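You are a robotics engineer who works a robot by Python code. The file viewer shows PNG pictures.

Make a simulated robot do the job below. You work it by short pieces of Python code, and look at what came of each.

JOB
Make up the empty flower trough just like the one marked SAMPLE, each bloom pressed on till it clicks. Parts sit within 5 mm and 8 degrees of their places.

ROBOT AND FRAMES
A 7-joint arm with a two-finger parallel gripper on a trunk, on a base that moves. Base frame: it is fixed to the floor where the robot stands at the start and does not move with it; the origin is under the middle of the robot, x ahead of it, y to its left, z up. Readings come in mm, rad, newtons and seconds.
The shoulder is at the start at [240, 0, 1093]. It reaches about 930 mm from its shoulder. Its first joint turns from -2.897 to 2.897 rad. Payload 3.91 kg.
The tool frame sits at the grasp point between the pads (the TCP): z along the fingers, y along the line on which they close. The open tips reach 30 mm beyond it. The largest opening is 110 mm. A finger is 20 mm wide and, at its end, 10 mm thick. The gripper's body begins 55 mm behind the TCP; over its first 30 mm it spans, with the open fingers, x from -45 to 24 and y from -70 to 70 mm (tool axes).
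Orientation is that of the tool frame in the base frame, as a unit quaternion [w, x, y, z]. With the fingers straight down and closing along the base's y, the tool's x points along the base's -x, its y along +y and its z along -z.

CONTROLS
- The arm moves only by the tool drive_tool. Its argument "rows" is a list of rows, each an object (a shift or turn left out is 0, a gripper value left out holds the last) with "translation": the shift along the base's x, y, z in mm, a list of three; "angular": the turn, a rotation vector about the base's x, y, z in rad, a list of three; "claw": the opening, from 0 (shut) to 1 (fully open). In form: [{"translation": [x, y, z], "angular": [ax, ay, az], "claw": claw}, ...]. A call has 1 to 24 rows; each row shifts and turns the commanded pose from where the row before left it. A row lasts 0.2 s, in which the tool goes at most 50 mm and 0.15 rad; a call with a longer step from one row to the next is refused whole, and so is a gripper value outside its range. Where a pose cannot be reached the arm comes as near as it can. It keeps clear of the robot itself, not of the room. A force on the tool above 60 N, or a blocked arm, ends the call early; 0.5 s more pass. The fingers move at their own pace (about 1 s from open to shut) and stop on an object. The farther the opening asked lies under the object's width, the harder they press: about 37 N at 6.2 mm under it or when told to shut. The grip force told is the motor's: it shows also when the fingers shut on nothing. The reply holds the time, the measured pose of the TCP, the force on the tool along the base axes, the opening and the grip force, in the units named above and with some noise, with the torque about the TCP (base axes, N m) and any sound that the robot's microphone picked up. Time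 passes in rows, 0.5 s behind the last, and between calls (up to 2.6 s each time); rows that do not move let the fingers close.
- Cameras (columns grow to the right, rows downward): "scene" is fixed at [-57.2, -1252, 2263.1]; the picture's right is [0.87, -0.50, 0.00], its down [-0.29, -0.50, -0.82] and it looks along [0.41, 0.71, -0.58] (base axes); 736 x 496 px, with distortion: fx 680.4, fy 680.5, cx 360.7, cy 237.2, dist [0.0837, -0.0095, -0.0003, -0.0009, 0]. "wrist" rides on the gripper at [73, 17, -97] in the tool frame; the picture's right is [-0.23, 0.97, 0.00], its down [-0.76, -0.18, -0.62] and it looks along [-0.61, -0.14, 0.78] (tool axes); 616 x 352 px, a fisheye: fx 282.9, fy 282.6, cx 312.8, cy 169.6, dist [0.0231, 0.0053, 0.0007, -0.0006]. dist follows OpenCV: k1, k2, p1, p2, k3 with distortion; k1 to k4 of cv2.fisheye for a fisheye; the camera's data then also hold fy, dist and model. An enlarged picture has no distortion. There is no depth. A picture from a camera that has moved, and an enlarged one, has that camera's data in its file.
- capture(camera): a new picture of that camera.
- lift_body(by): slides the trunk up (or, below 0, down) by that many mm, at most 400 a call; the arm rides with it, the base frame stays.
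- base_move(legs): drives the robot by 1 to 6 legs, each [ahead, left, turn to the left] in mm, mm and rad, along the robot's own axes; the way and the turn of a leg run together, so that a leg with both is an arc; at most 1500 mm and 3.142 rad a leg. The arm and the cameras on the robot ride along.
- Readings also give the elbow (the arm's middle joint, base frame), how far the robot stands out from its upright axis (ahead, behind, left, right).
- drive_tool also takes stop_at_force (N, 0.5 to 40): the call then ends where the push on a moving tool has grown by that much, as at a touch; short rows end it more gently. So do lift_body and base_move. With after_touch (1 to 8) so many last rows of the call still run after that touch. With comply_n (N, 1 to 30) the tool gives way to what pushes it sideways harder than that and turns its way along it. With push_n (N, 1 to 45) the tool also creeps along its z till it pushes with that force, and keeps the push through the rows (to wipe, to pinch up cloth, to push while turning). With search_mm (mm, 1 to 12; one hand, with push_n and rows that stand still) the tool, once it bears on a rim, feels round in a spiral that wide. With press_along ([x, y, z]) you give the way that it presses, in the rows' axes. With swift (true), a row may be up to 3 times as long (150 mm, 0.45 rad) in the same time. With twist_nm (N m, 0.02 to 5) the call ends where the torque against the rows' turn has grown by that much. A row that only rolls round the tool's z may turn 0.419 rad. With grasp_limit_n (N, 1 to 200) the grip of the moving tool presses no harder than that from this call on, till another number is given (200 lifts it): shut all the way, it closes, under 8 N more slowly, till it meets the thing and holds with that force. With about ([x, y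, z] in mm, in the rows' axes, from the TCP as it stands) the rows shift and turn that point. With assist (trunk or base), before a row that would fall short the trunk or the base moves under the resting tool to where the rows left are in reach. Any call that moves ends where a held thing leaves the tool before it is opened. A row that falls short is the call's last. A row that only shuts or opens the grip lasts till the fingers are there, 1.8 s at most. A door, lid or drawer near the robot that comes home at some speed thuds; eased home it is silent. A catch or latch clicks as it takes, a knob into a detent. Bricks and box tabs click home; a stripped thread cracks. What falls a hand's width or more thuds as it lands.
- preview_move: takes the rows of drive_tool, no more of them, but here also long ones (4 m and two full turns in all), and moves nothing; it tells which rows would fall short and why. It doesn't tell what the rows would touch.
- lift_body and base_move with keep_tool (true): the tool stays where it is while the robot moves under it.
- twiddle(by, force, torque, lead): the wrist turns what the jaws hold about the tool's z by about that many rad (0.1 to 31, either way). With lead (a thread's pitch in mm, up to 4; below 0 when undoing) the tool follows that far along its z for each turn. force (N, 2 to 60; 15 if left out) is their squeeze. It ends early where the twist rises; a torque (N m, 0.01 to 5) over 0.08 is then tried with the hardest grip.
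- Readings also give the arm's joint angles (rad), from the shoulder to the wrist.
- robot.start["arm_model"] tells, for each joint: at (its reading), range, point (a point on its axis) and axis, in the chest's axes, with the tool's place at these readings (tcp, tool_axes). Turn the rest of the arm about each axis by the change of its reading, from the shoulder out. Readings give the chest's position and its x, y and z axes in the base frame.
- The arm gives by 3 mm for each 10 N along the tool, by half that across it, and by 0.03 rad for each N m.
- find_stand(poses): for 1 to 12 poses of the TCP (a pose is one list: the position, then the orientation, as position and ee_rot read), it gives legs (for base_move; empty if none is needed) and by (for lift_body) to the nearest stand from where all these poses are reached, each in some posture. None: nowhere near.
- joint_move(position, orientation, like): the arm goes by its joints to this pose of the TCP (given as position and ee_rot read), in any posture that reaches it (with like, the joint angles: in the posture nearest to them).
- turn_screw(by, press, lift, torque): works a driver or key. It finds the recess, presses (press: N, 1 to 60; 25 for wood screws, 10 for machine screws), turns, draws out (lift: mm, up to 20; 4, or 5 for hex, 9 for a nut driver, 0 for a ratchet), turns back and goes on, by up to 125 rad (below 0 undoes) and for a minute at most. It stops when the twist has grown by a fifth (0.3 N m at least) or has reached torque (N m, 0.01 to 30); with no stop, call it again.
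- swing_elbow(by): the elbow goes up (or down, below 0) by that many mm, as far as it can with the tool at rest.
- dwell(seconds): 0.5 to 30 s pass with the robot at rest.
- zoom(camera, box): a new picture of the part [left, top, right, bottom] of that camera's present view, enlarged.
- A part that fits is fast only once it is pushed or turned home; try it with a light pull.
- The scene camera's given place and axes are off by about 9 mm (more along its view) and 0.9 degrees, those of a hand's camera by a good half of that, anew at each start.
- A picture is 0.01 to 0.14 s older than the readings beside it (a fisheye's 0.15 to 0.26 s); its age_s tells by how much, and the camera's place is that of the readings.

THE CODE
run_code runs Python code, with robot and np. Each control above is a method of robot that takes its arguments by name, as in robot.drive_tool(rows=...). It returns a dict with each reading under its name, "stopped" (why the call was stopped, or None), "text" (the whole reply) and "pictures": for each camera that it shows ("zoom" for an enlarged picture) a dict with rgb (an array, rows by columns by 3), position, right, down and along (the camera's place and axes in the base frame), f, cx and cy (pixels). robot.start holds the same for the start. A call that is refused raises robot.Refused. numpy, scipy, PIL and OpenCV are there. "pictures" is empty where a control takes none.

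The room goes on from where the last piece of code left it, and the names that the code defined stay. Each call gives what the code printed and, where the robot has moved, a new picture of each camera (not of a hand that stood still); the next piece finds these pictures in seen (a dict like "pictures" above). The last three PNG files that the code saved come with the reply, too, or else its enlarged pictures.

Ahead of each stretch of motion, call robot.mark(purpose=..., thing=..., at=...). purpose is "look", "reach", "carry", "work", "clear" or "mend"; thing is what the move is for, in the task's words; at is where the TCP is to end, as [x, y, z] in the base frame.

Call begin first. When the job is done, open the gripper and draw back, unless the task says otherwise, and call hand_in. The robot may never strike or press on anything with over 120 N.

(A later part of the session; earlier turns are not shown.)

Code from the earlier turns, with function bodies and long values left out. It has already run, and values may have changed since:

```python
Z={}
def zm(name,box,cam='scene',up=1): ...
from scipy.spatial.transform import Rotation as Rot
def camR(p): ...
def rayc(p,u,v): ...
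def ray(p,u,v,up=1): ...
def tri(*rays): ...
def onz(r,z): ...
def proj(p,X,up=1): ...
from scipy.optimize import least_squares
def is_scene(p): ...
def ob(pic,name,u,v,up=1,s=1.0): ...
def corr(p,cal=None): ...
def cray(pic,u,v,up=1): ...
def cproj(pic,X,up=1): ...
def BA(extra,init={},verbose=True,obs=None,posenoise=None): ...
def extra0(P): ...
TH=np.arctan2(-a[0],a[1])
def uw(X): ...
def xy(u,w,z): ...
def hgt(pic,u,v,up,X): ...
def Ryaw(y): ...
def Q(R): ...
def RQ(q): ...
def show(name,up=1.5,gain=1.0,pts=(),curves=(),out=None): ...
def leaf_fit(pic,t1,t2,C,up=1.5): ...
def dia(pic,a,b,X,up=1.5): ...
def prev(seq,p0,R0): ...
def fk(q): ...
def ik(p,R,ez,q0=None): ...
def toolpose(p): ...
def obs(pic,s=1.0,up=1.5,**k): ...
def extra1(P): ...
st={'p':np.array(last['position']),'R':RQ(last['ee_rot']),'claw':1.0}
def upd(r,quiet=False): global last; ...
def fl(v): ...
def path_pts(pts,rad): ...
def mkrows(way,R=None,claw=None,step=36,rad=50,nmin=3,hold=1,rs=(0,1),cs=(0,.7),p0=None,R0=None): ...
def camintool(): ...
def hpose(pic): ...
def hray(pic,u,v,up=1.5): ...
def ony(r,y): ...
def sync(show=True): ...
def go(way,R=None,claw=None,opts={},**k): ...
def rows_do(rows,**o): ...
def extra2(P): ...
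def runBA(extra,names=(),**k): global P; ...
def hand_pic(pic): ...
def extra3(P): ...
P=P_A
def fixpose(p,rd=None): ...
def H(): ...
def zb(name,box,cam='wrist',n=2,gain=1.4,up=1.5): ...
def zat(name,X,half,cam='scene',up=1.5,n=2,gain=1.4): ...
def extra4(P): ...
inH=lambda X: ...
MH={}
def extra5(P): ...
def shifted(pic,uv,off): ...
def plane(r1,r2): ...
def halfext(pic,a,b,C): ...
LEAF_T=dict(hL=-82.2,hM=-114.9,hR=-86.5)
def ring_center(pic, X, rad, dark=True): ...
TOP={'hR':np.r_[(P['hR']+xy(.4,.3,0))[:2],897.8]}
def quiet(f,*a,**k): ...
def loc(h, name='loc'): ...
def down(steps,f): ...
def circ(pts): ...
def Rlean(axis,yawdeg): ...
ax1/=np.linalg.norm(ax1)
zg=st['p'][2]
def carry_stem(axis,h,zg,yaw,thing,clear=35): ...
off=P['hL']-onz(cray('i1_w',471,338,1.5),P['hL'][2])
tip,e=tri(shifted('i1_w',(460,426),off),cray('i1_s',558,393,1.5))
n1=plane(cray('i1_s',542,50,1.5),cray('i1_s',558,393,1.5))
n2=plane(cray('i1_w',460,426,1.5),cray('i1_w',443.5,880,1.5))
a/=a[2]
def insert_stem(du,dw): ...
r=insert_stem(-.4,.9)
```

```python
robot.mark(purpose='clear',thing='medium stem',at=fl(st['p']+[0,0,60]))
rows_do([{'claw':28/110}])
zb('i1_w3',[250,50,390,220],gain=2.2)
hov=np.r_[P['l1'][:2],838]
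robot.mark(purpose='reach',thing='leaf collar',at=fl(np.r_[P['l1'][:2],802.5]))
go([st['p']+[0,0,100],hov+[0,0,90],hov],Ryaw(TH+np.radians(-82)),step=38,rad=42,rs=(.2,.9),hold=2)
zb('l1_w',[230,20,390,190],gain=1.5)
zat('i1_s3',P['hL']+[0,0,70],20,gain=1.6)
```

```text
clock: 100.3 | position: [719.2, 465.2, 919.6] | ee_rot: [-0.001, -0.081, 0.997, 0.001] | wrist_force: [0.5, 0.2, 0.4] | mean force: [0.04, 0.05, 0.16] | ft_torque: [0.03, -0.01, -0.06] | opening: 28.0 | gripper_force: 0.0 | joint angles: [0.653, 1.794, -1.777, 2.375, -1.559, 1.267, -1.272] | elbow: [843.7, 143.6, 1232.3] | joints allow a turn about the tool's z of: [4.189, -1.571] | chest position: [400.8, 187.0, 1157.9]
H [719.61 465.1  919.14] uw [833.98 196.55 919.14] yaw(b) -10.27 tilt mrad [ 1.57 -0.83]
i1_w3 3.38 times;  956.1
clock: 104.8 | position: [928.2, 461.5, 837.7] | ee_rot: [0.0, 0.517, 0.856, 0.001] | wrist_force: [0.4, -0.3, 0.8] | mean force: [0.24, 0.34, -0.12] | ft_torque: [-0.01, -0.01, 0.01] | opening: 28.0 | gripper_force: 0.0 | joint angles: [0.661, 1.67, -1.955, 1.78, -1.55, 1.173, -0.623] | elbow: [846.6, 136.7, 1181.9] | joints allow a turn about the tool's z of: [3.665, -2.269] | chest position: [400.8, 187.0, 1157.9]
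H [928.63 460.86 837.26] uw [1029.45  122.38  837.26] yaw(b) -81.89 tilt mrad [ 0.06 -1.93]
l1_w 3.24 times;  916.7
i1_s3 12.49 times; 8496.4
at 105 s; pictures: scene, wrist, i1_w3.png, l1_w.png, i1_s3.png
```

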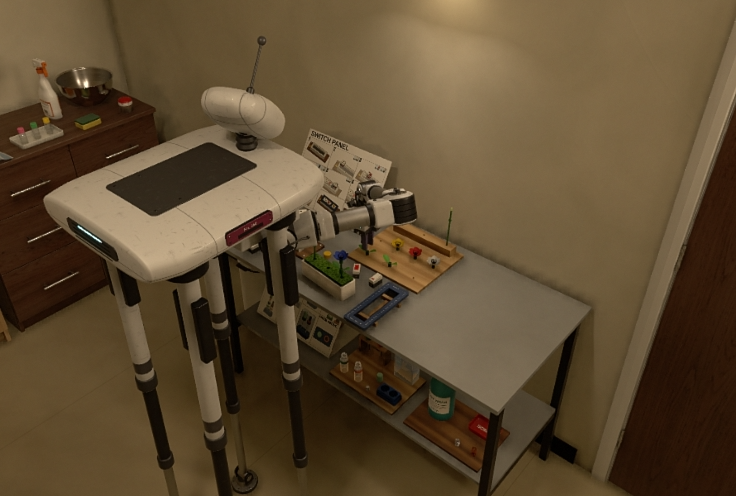

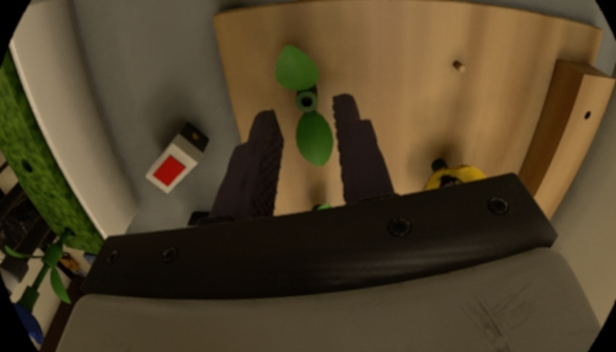

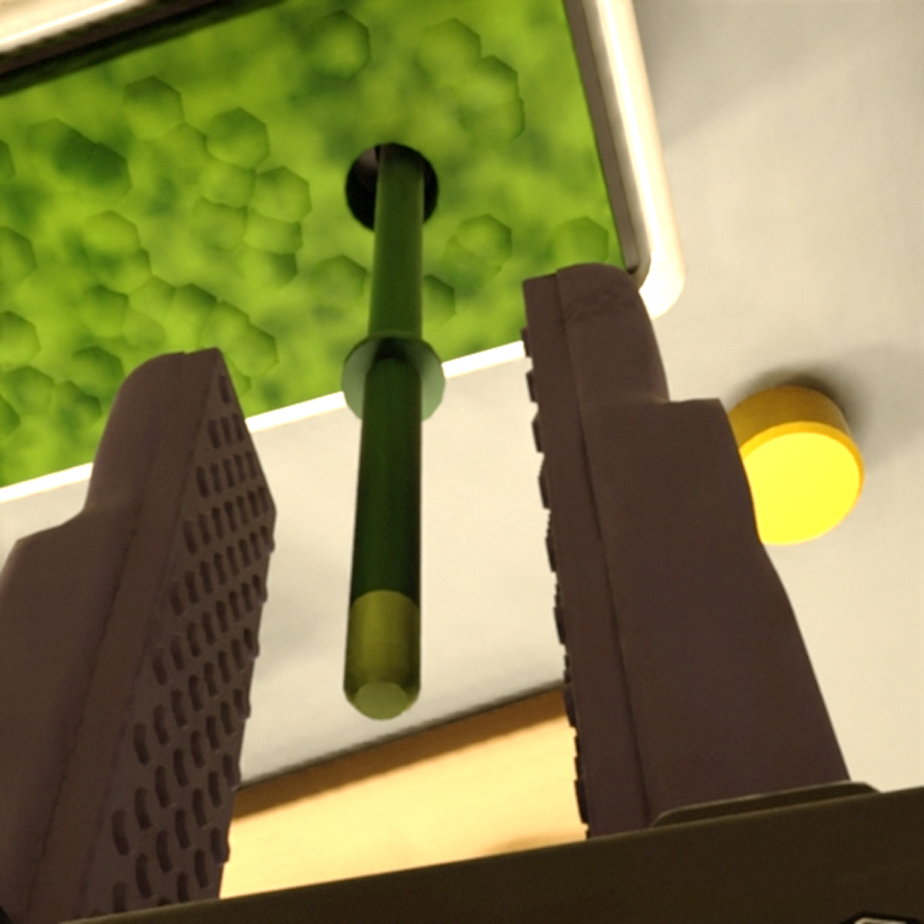

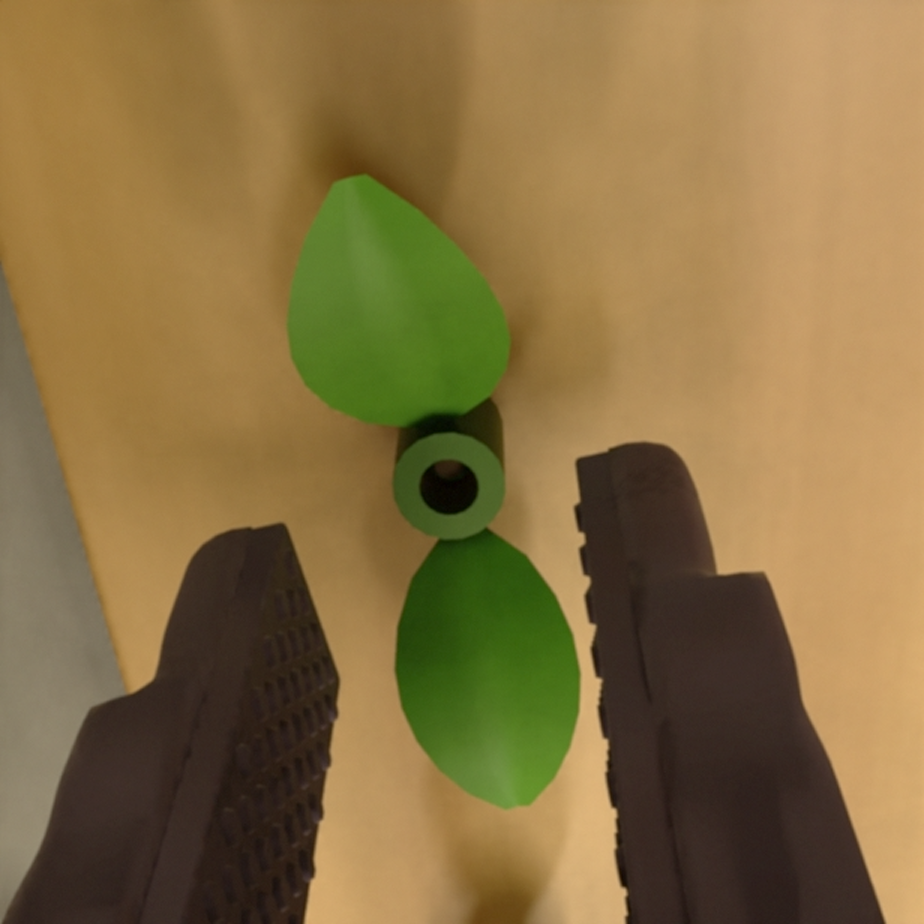

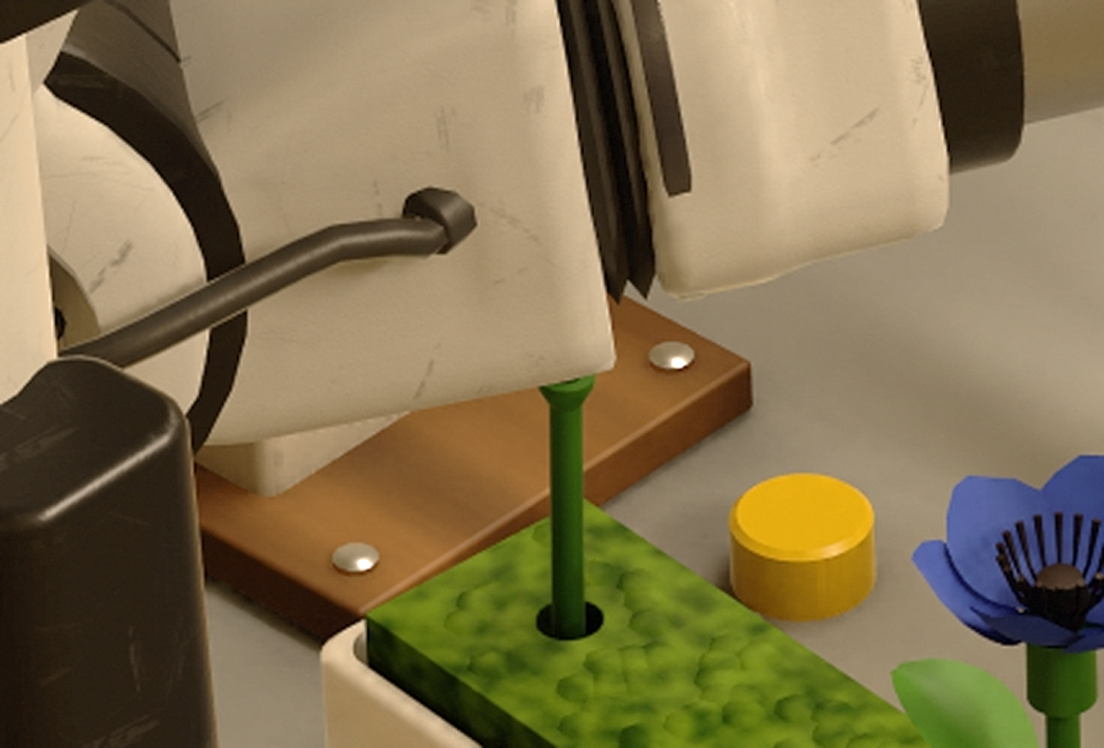

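```python
def grip_collar(name,pic,tips):
    c,rad,e=ring_center(pic,P[name],3.4); print('collar in hand',inH(c),rad,e)
    A,B=[onz(cray(pic,*t,1.5),P[name][2]+13) for t in tips]; ang=np.arctan2((B-A)[1],(B-A)[0]); print('leaf angle',np.degrees(ang-TH))
    r=go(np.r_[c[:2],802.5],Rot.from_rotvec([0,0,0])*st['R'],step=7,opts=dict(stop_at_force=4))
    zb(name+'_w2',[230,40,390,210],gain=1.6)
    c,rad,e=ring_center(name+'_w2',c,3.4); print(inH(c),rad,e)
    assert not r['stopped'] and abs(inH(c)[1])<1.5 and abs(inH(c)[0])<3 and e<.15 and abs(rad-3.37)<.2
    rows_do([{'claw':0.0}],grasp_limit_n=20)
    zb(name+'_w3',[230,40,390,210],gain=1.6)
    c,rad,e=ring_center(name+'_w3',c,3.4); print(inH(c),rad,e); return inH(c)
ch=grip_collar('l1','l1_w',[(349,178),(519,806)])
print('top at release',uw(onz(cray('i1_w3',381,700,1.5),932.1)-onz(cray('i1_w3',391.5,190,1.5),827.3)+MH['hL']-P['hL']))
print(hgt('i1_s3',566,398,1.5,P['hL']),hgt('i1_s3',569,620,1.5,P['hL']))
```

```text
collar in hand [ 0.37 -0.56 49.59] 3.366755508882107 0.00818610347556703
leaf angle -81.8770692845947
clock: 106.9 | position: [928.0, 461.6, 803.0] | ee_rot: [0.0, 0.517, 0.856, 0.001] | wrist_force: [-0.3, 0.7, 0.1] | ft_torque: [0.0, -0.03, -0.01] | opening: 28.0 | gripper_force: 0.0 | joint angles: [0.641, 1.618, -2.004, 1.744, -1.599, 1.134, -0.618] | elbow: [848.6, 140.8, 1160.2] | joints allow a turn about the tool's z of: [3.665, -2.269] | chest position: [400.8, 187.1, 1157.9]
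H [928.53 461.45 802.92] uw [1029.55  122.97  802.92] yaw(b) -81.9 tilt mrad [-0.62 -1.64]
l1_w2 3.33 times;  943.1
[ 0.66 -0.39 15.24] 3.3415823199580514 0.02534223874575736
clock: 108.3 | position: [928.0, 461.7, 802.9] | ee_rot: [0.0, 0.517, 0.856, 0.001] | wrist_force: [-0.1, -0.2, -0.3] | mean force: [-0.16, 0.31, -0.13] | ft_torque: [-0.03, 0.02, -0.06] | opening: 12.2 | gripper_force: 18.8 | joint angles: [0.639, 1.618, -2.004, 1.744, -1.599, 1.134, -0.618] | elbow: [848.6, 140.8, 1160.2] | joints allow a turn about the tool's z of: [3.665, -2.269] | chest position: [400.8, 187.0, 1157.9]
H [928.49 461.51 802.82] uw [1029.54  123.04  802.82] yaw(b) -81.9 tilt mrad [-0.7  -1.65]
l1_w3 3.33 times;  943.1
[-0.   -0.04 15.14] 3.480539627767189 0.04347405053249531
top at release [  1.9   -0.65 118.8 ]
(np.float64(877.7), np.float64(2.4)) (np.float64(827.1), np.float64(0.9))
at 108 s; pictures: scene, wrist, l1_w2.png, l1_w3.png
```

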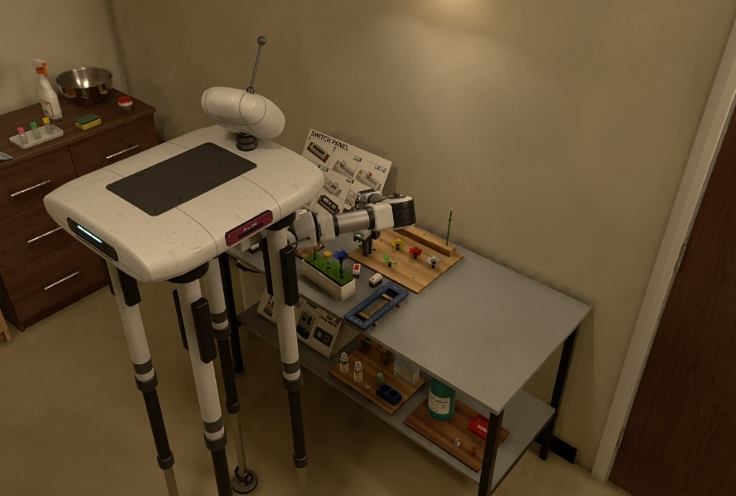

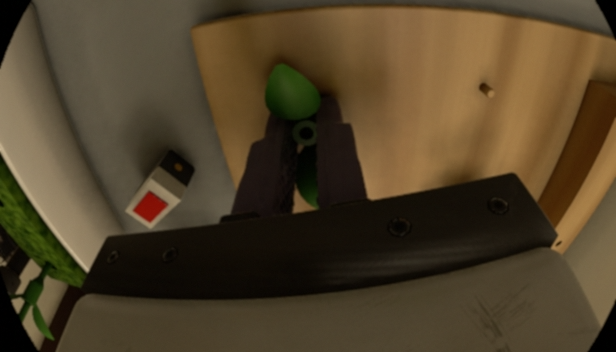

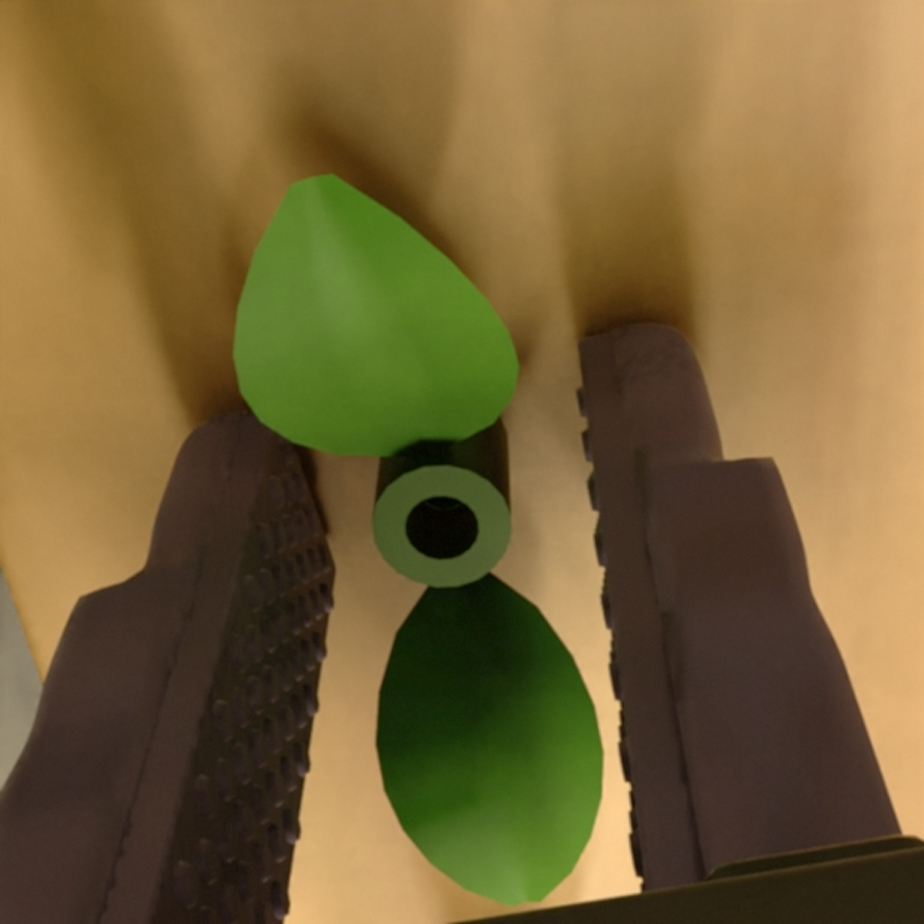

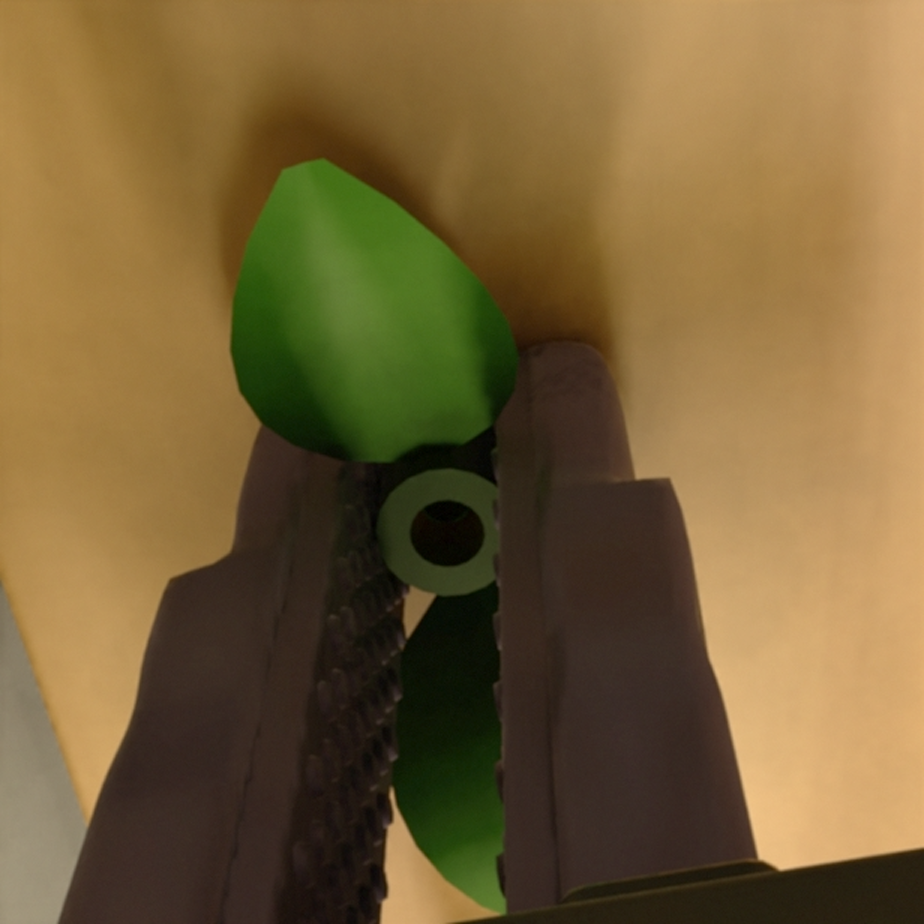

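```python
from scipy.ndimage import map_coordinates,gaussian_filter
zb('l1_w4',[280,108,332,160],gain=3,n=5)
def ring_edges(pic,X,rad,sign,span=.18,n=72):
    g=gaussian_filter(np.asarray(Z[pic]['rgb'],float)[...,1],1.2); pc=corr(Z[pic]); R=camR(pc)
    th=np.linspace(0,2*np.pi,n,endpoint=False); rr=np.linspace(rad*(1-span),rad*(1+span),120)
    G=X+np.stack([np.outer(np.cos(th),rr),np.outer(np.sin(th),rr),np.zeros((n,120))],-1)
    cc=(G-pc['position'])@R; uu=pc['f']*cc[...,0]/cc[...,2]+pc['cx']; vv=pc['f']*cc[...,1]/cc[...,2]+pc['cy']
    d=np.gradient(map_coordinates(g,[vv,uu],order=3),axis=1)*sign; k=d.argmax(1); i=np.arange(n)
    ok=(k>2)&(k<117); return [hray(pic,u,v,1) for u,v in zip(uu[i,k][ok],vv[i,k][ok])]
def fit_collar(pic,chh,tipray,ri=None,ro=None,tip=(37.3,-13)):
    t,R=hpose(pic); X=t+R.apply(chh); Ei=ring_edges(pic,X,3.4,1); Eo=ring_edges(pic,X,6.45,-1,.1)
    def res(x):
        Rm=Rot.from_rotvec([0,x[3],0])*Rot.from_rotvec([0,0,x[4]]); nrm=Rm.apply([0,0,1]); e=[]
        for E,rad in ((Ei,ri or x[5]),(Eo,ro or x[6])):
            for o,d in E: p=o+d*((x[:3]-o)@nrm)/(d@nrm); e.append((np.linalg.norm(p-x[:3])-rad)/.03)
        o,d=tipray; e+=list(np.cross(x[:3]+Rm.apply([tip[0] if ri else x[7],0,tip[1]])-o,d)/.05)*4
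        if ri is None: e+=[(x[2]-chh[2])/.001,x[3]/1e-5]
        return e
    s=least_squares(res,np.r_[chh,0,0,3.37,6.4,37.3],loss='soft_l1'); s=least_squares(res,s.x,loss='cauchy'); return s.x
x0=fit_collar('l1_w2',np.array([.66,-.39,15.24]),hray('l1_w2',311,179)); print(np.array2string(x0,precision=3))
for pic in ('l1_w3','l1_w4'):
    x1=fit_collar(pic,ch,hray('l1_w3',303,164),x0[5],x0[6],(x0[7],-13)); print(x1[:3],np.degrees(x1[3:5]))
```

```text
l1_w4 8.12 times;  2297.9
[ 0.664 -0.387 15.24  -0.     0.003  3.351  6.46  36.579]
[ 1.31  0.32 12.9 ] [-2.84 -1.15]
[ 1.57  0.41 12.42] [-2.48 -1.08]
at 108 s; pictures: l1_w4.png
```

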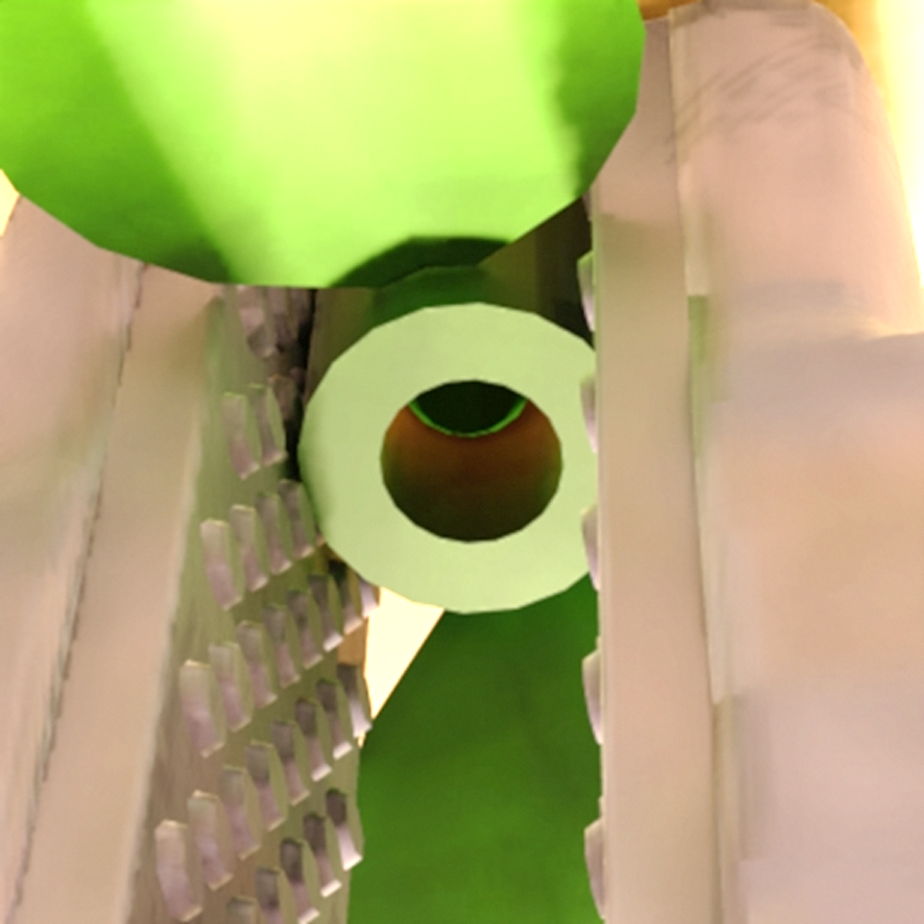

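```python
def collar_pose(pic,tipuv):
    t,R=hpose(pic); c=ring_center(pic,t+R.apply([.6,-.1,14]),3.4)[0]; o=corr(Z[pic])['position']
    c=ony((R.inv().apply(o-t),R.inv().apply(c-o)),0.0); o,d=hray(pic,*tipuv)
    f=lambda x:Rot.from_rotvec([0,x[0],0])*Rot.from_rotvec([0,0,x[1]])
    return c,o,d,f
c_,o_,d_,f_=collar_pose('l1_w3',(303,164)); print(c_)
def collar_rot(c,tipray):
    o,d=tipray; s=least_squares(lambda x:np.cross(c+f_(x).apply([36.7,0,-13])-o,d),[0,0]); print('pitch,yaw',np.degrees(s.x)); return f_(s.x)
collar_rot(np.array([.62,-.11,13.92]),hray('l3_w3',291,186))
ch=onz(hray('l1_w3',447.5,533.7),13.9); print(ch); Rm=collar_rot(ch,hray('l1_w3',303,164))
cb=ch+Rm.apply([0,0,17.3])
axL=xy(.029,-.013,1); TOP['hL']=np.r_[P['hL'][:2],796]+axL*(932.2-796)
Rg=Rlean(axL,LEAF_T['hL'])*Rm.inv(); hov=TOP['hL']+[0,0,8]-Rg.apply(cb)
robot.mark(purpose='carry',thing='leaf collar',at=fl(hov-59*axL))
go([np.r_[st['p'][:2],hov[2]+36],hov+[0,0,36],hov],Rg,step=34,rad=95,rs=(.25,.9),hold=2)
zb('k1_w',[230,40,390,210],gain=1.8)
zb('k1_w2',[275,30,345,100],gain=1.8)
zat('k1_s',P['hL']+[0,0,50],16,gain=1.6)
```

```text
[ 0.16  0.   14.87]
pitch,yaw [-0.45 -2.26]
[ 0.71  0.22 13.9 ]
pitch,yaw [-3.39 -1.38]
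clock: 112.4 | position: [726.6, 463.2, 971.9] | ee_rot: [-0.038, 0.528, 0.848, 0.007] | wrist_force: [-0.2, 0.3, -0.6] | mean force: [0.09, 0.07, -0.29] | ft_torque: [0.01, -0.01, -0.02] | opening: 12.1 | gripper_force: 17.6 | joint angles: [0.752, 1.864, -1.634, 2.37, -1.37, 1.25, -0.113] | elbow: [824.0, 111.9, 1257.4] | joints allow a turn about the tool's z of: [3.142, -2.793] | chest position: [400.8, 187.0, 1158.3]
H [726.45 462.9  971.75] uw [839.69 192.18 971.75] yaw(b) -83.55 tilt mrad [ 57.54 -52.07]
k1_w 3.33 times;  943.1
k1_w2 7.59 times;  2147.7
k1_s 15.51 times; 10550.3
at 112 s; pictures: scene, wrist, k1_w.png, k1_w2.png, k1_s.png
```

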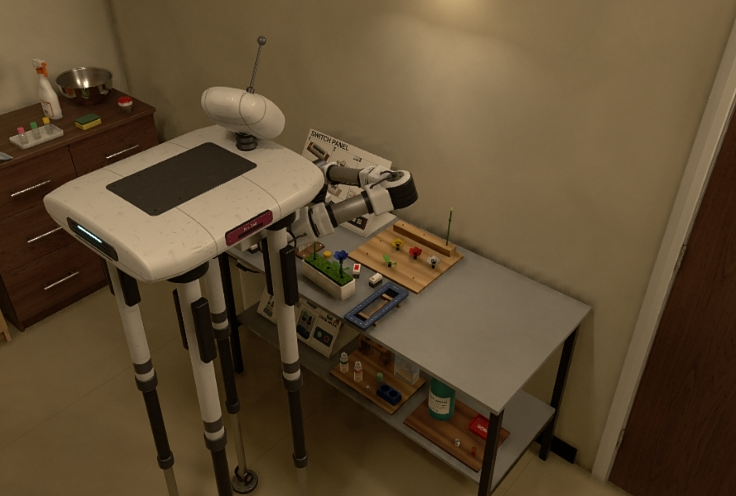

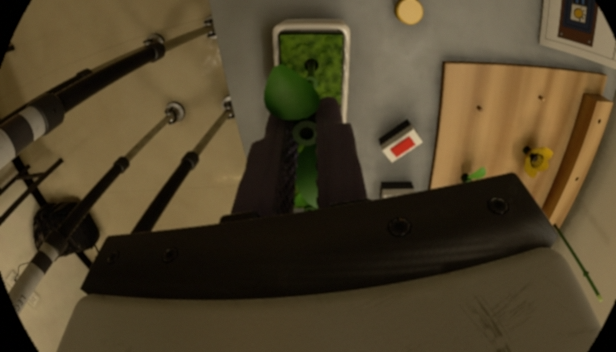

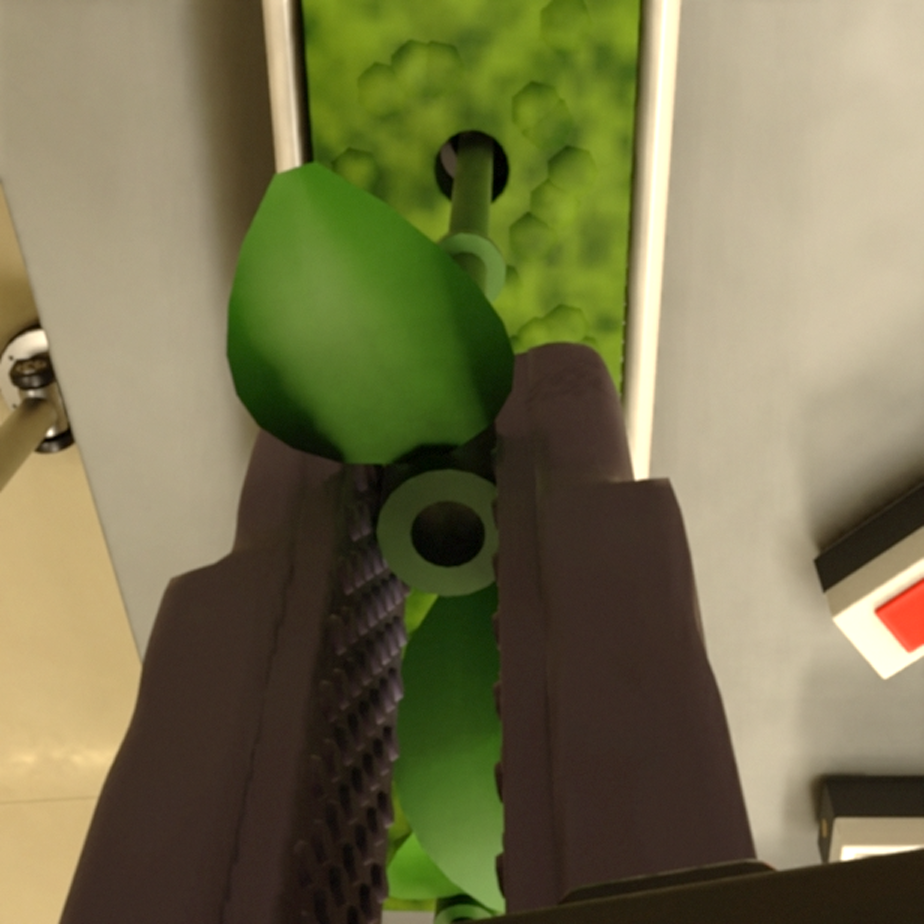

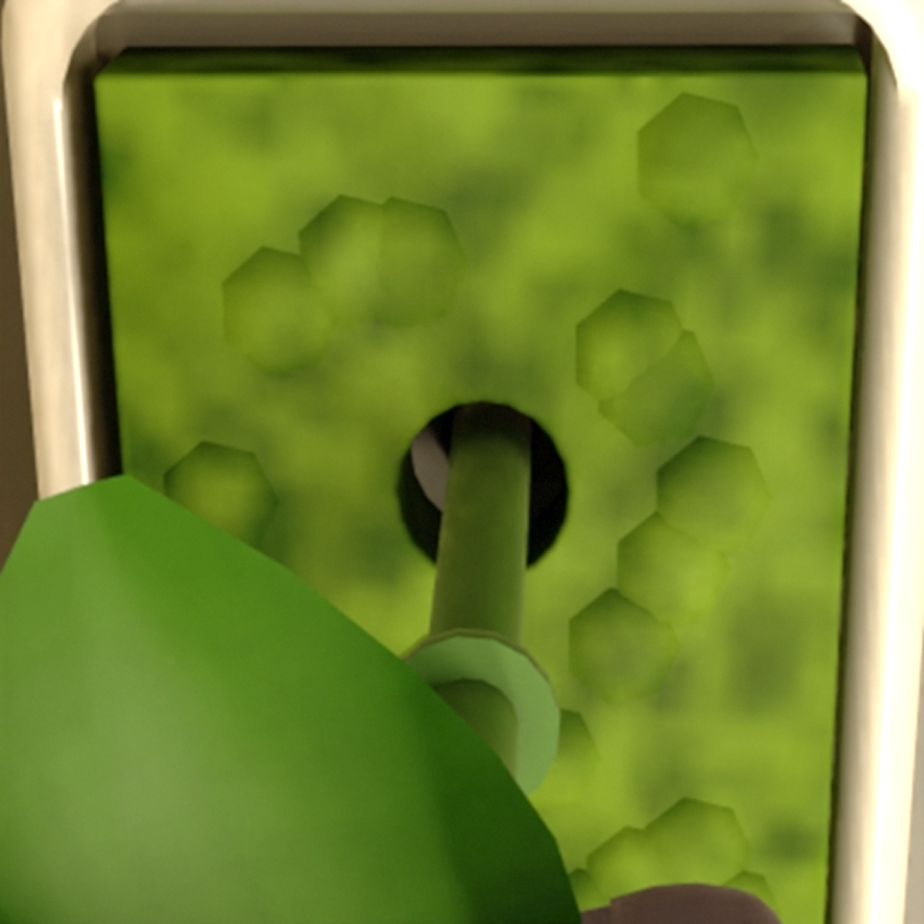

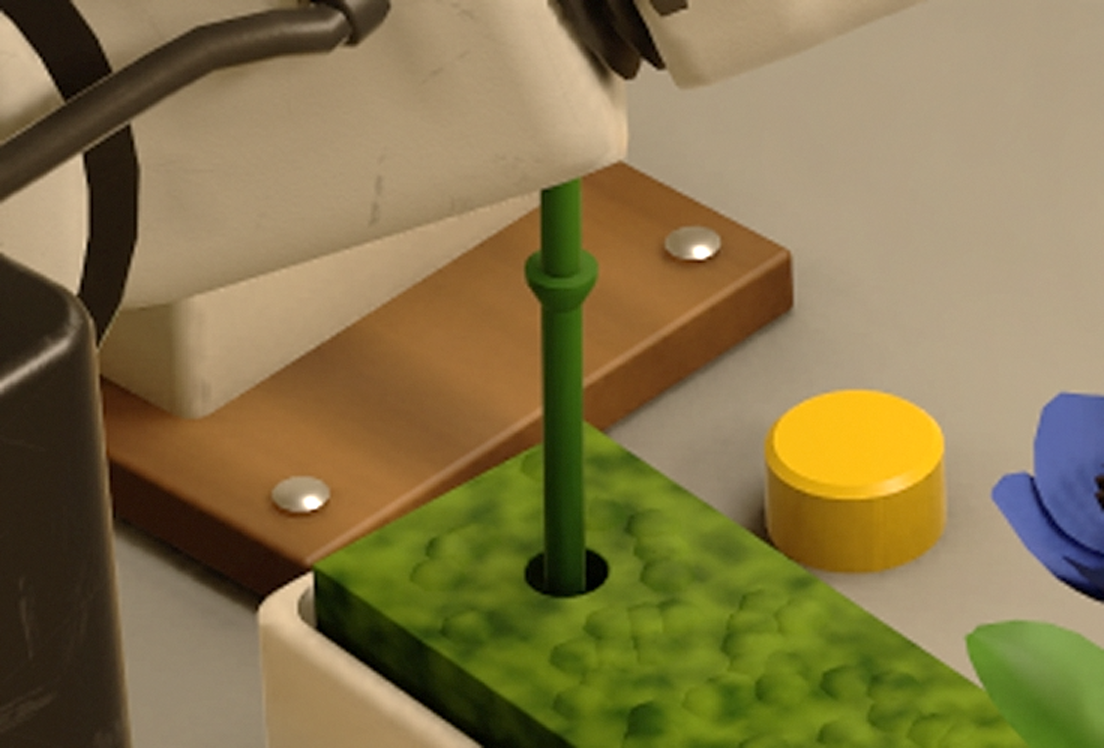

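```python
a=ring_center('k1_w2',MH['hL'],6.35); o=MH['hL']-a[0]; print('loc',uw(o),a[1:])
K,e=tri(shifted('k1_w2',(468.3,728),o),cray('k1_s',561.5,268,1.5)); print('knot',uw(K-P['hL']),K[2],e)
print('knot on z',uw(onz(shifted('k1_w2',(468.3,728),o),881.3)-P['hL']))
n1=plane(cray('k1_s',560.5,195,1.5),cray('k1_s',566,572,1.5)); n2=plane(cray('k1_w2',492,425,1.5),cray('k1_w2',476,625,1.5))
a=np.cross(n1,n2);a/=a[2];print('lean',uw(a)*1000)
piv=np.r_[P['hL'][:2],796]; axL=(K-piv)/(K-piv)[2]; TOP['hL']=piv+axL*(932.2-796); print(uw(axL)*1000,uw(TOP['hL']-P['hL']))
ch=onz(hray('k1_w',448,534),14.4); Rm=collar_rot(ch,hray('k1_w',296,168)); cb=ch+Rm.apply([0,0,17.3]); print(ch,cb)
print('collar - top',uw(st['p']+o+st['R'].apply(cb)-TOP['hL']))
```

```text
loc [0.81 0.71 0.  ] (np.float64(6.320356279301211), np.float64(0.023852094560582682))
knot [ 2.25 -1.26 68.88] 882.185923561849 [0.1, 0.1]
knot on z [ 2.26 -1.61 68.  ]
lean [  26.08  -13.38 1000.  ]
[  26.15  -14.61 1000.  ] [  3.56  -1.99 118.9 ]
pitch,yaw [-3.57 -2.37]
[ 0.38  0.17 14.4 ] [-0.7   0.17 31.67]
collar - top [0.65 0.28 7.93]
at 112 s; pictures: none, as the robot has not moved
```

```python
def approach(h,ref,part,d,locpic=None):
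    rows_do([{'translation':fl(d*k)} for k in (.3,.4,.3)]+[{}])
    o=loc(ref); e=st['p']+o+st['R'].apply(part)-TOP[h]; print('part - top',uw(e)); return e
e=approach('hL','hL',cb,xy(-.45,-.2,-4.5))
assert np.linalg.norm(e[:2])<1.3
def slide(e,axis,steps,f):
    rows=[{'translation':fl(-axis*s)} for s in steps]
    rows[0]['translation']=fl(np.add(rows[0]['translation'],[-.7*e[0],-.7*e[1],0]))
    return rows_do(rows,stop_at_force=f)
r=slide(e,axL,[1.2,2,2,2,3]+[4.5]*8+[3,2.5,2,2,2],4)
print('collar bottom',(st['p']+st['R'].apply(cb))[2])
zb('k1_w4',[230,50,390,220],gain=1.8)
zat('k1_s3',P['hL']+[0,0,50],16,gain=1.6)
```

```text
clock: 113.4 | position: [725.4, 462.2, 965.9] | ee_rot: [-0.038, 0.528, 0.848, 0.007] | wrist_force: [0.3, 0.6, 0.0] | ft_torque: [-0.04, 0.0, 0.03] | opening: 12.1 | gripper_force: 18.3 | joint angles: [0.749, 1.861, -1.646, 2.374, -1.382, 1.244, -0.108] | elbow: [826.0, 115.3, 1260.1] | joints allow a turn about the tool's z of: [3.142, -2.793] | chest position: [400.8, 187.1, 1158.3]
H [725.7  462.57 966.15] uw [838.87 192.11 966.15] yaw(b) -83.45 tilt mrad [ 56.57 -51.67]
loc hL [ 1.14 -0.53  0.  ] 6.28 0.028
part - top [ 0.19 -1.04  2.32]
clock: 117.6 | position: [724.2, 463.2, 912.9] | ee_rot: [-0.038, 0.528, 0.848, 0.007] | wrist_force: [0.7, -0.1, 0.2] | ft_torque: [0.0, -0.02, 0.0] | opening: 12.1 | gripper_force: 18.3 | joint angles: [0.703, 1.796, -1.801, 2.367, -1.539, 1.18, -0.065] | elbow: [836.2, 124.4, 1230.9] | joints allow a turn about the tool's z of: [3.142, -2.793] | chest position: [400.7, 187.0, 1158.3] | stopped in row 18: the force on the tool changed by as much as was asked; the commanded pose now lies on the row's line, as far along as the tool got
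H [724.24 463.   912.77] uw [837.64 193.01 912.77] yaw(b) -83.52 tilt mrad [ 56.37 -52.53]
collar bottom 881.1459087841582
k1_w4 3.37 times;  952.9
k1_s3 15.51 times; 10550.3
at 118 s; pictures: scene, wrist, loc.png, k1_w4.png, k1_s3.png
```

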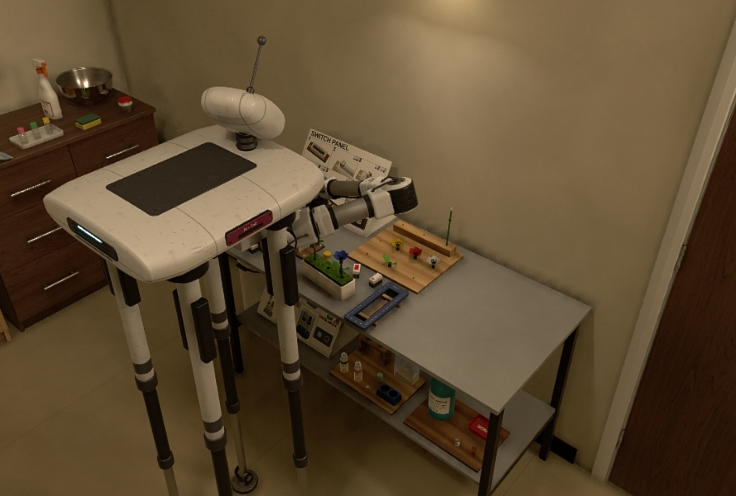

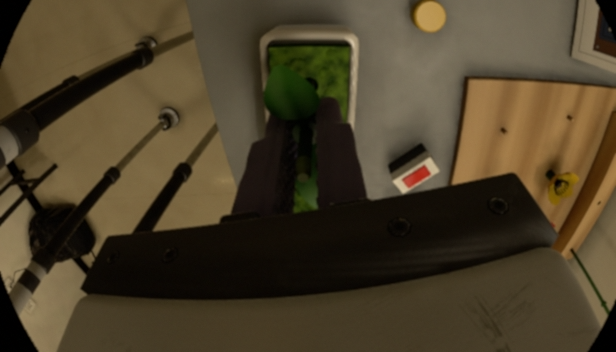

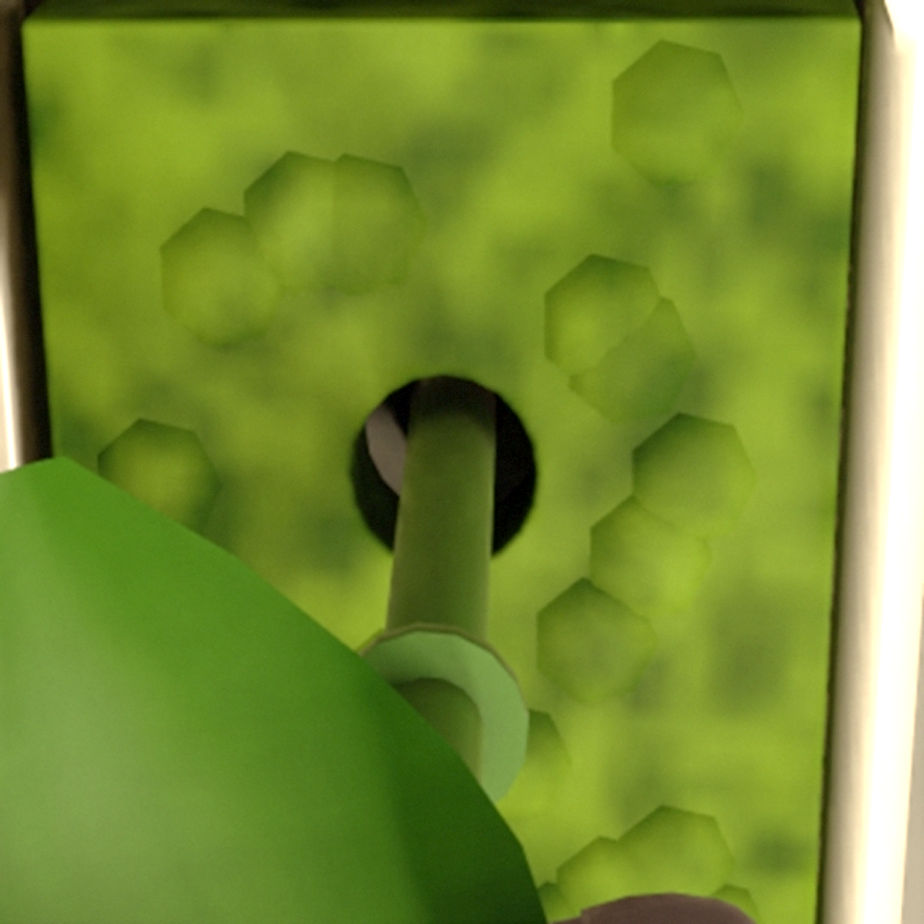

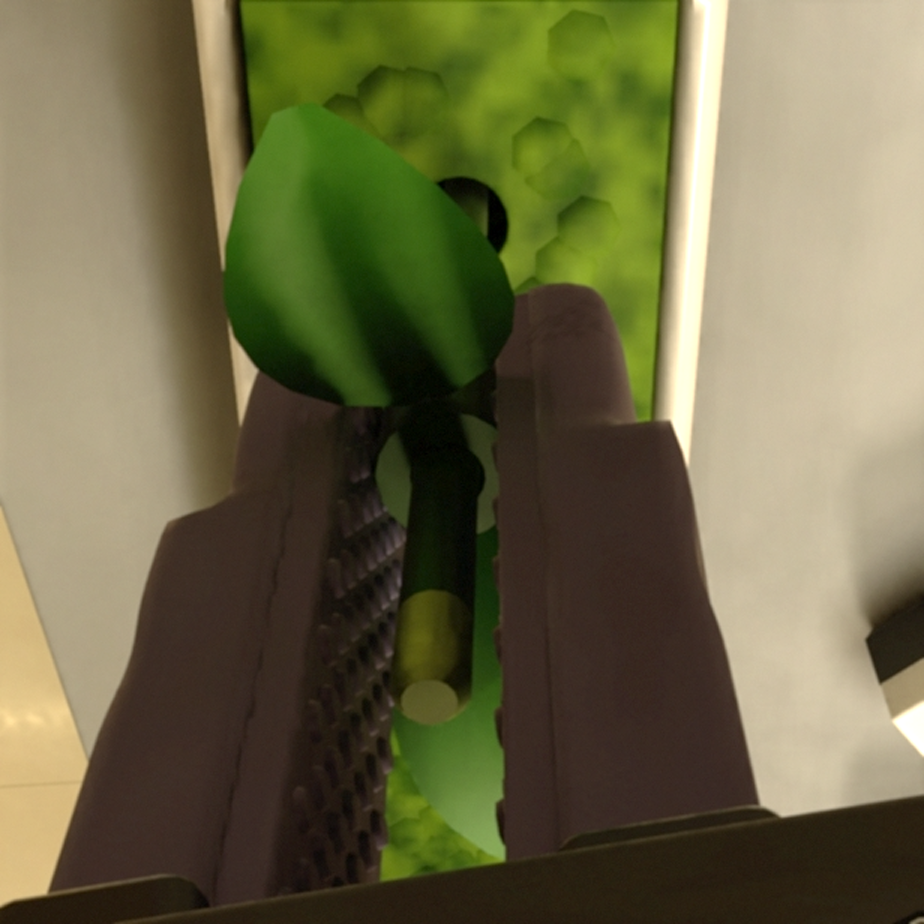

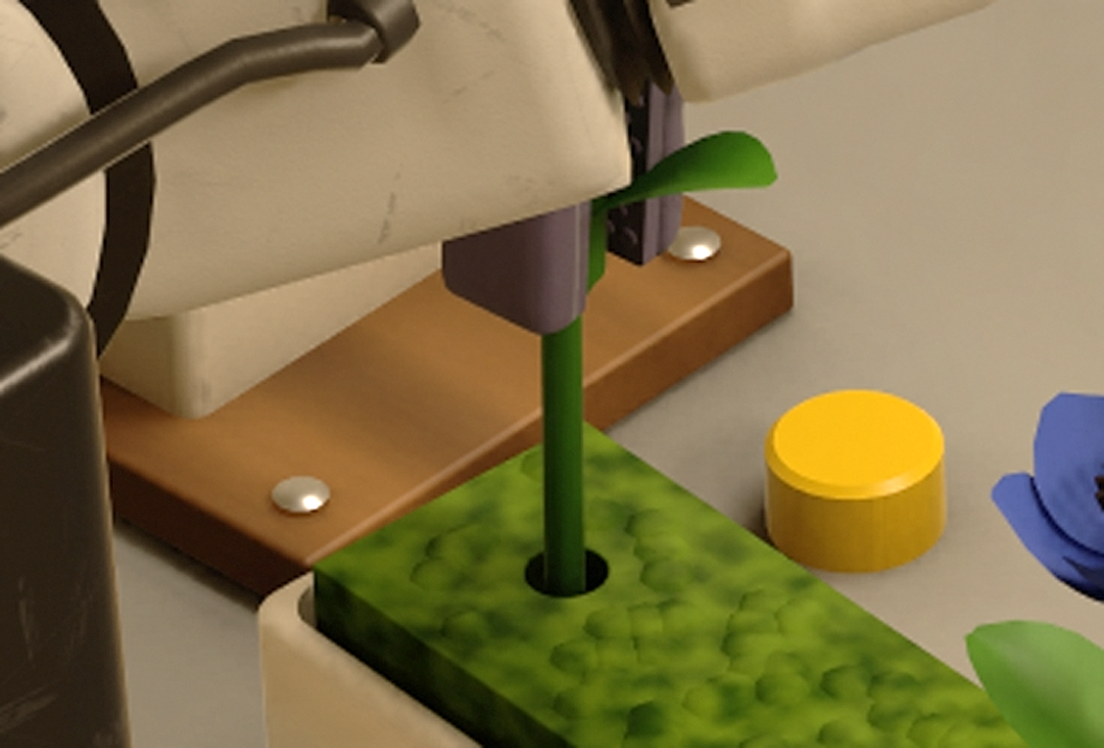

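```python
robot.mark(purpose='clear',thing='leaf collar',at=fl(st['p']+[0,0,65]))
rows_do([{'claw':30/110}])
zb('k1_w5',[230,50,390,220],gain=1.8)
hov=np.r_[P['rd'][:2],858]
robot.mark(purpose='reach',thing='red bloom',at=fl(np.r_[P['rd'][:2],821.5]))
go([st['p']+100*axL,hov+[0,0,85],hov],Ryaw(TH+np.radians(1)),claw=65/110,step=40,rad=42,rs=(.2,1),cs=(.3,1),hold=2)
zb('rd_w',[245,30,375,160],gain=1.8)
zat('k1_s4',P['hL']+[0,0,70],20,gain=1.6)
```

```text
clock: 118.3 | position: [724.2, 463.2, 912.9] | ee_rot: [-0.038, 0.528, 0.848, 0.007] | wrist_force: [-0.3, 0.0, -0.1] | mean force: [0.21, 0.23, 0.57] | ft_torque: [-0.01, 0.01, 0.04] | opening: 30.0 | gripper_force: 0.1 | joint angles: [0.703, 1.796, -1.801, 2.368, -1.539, 1.18, -0.065] | elbow: [836.2, 124.4, 1230.9] | joints allow a turn about the tool's z of: [3.142, -2.793] | chest position: [400.8, 187.0, 1158.3]
H [724.24 463.   912.77] uw [837.64 193.01 912.77] yaw(b) -83.52 tilt mrad [ 56.37 -52.51]
k1_w5 3.37 times;  952.9
clock: 123.0 | position: [1064.9, 355.6, 858.8] | ee_rot: [-0.002, -0.177, 0.984, -0.002] | wrist_force: [-0.9, 0.9, 0.3] | mean force: [-0.07, -0.12, -0.27] | ft_torque: [0.03, 0.03, -0.02] | opening: 65.2 | gripper_force: 0.0 | joint angles: [0.798, 1.546, -1.787, 1.412, -1.56, 1.36, -2.543] | elbow: [831.9, 89.8, 1142.2] | joints allow a turn about the tool's z of: [5.585, -0.349] | chest position: [400.8, 187.0, 1158.3]
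H [1065.21  355.27  858.75] uw [1122.66  -22.93  858.75] yaw(b) 0.74 tilt mrad [3.44 4.43]
rd_w 4.26 times;  1204.2
k1_s4 12.49 times; 8496.4
at 123 s; pictures: scene, wrist, k1_w5.png, rd_w.png, k1_s4.png
```

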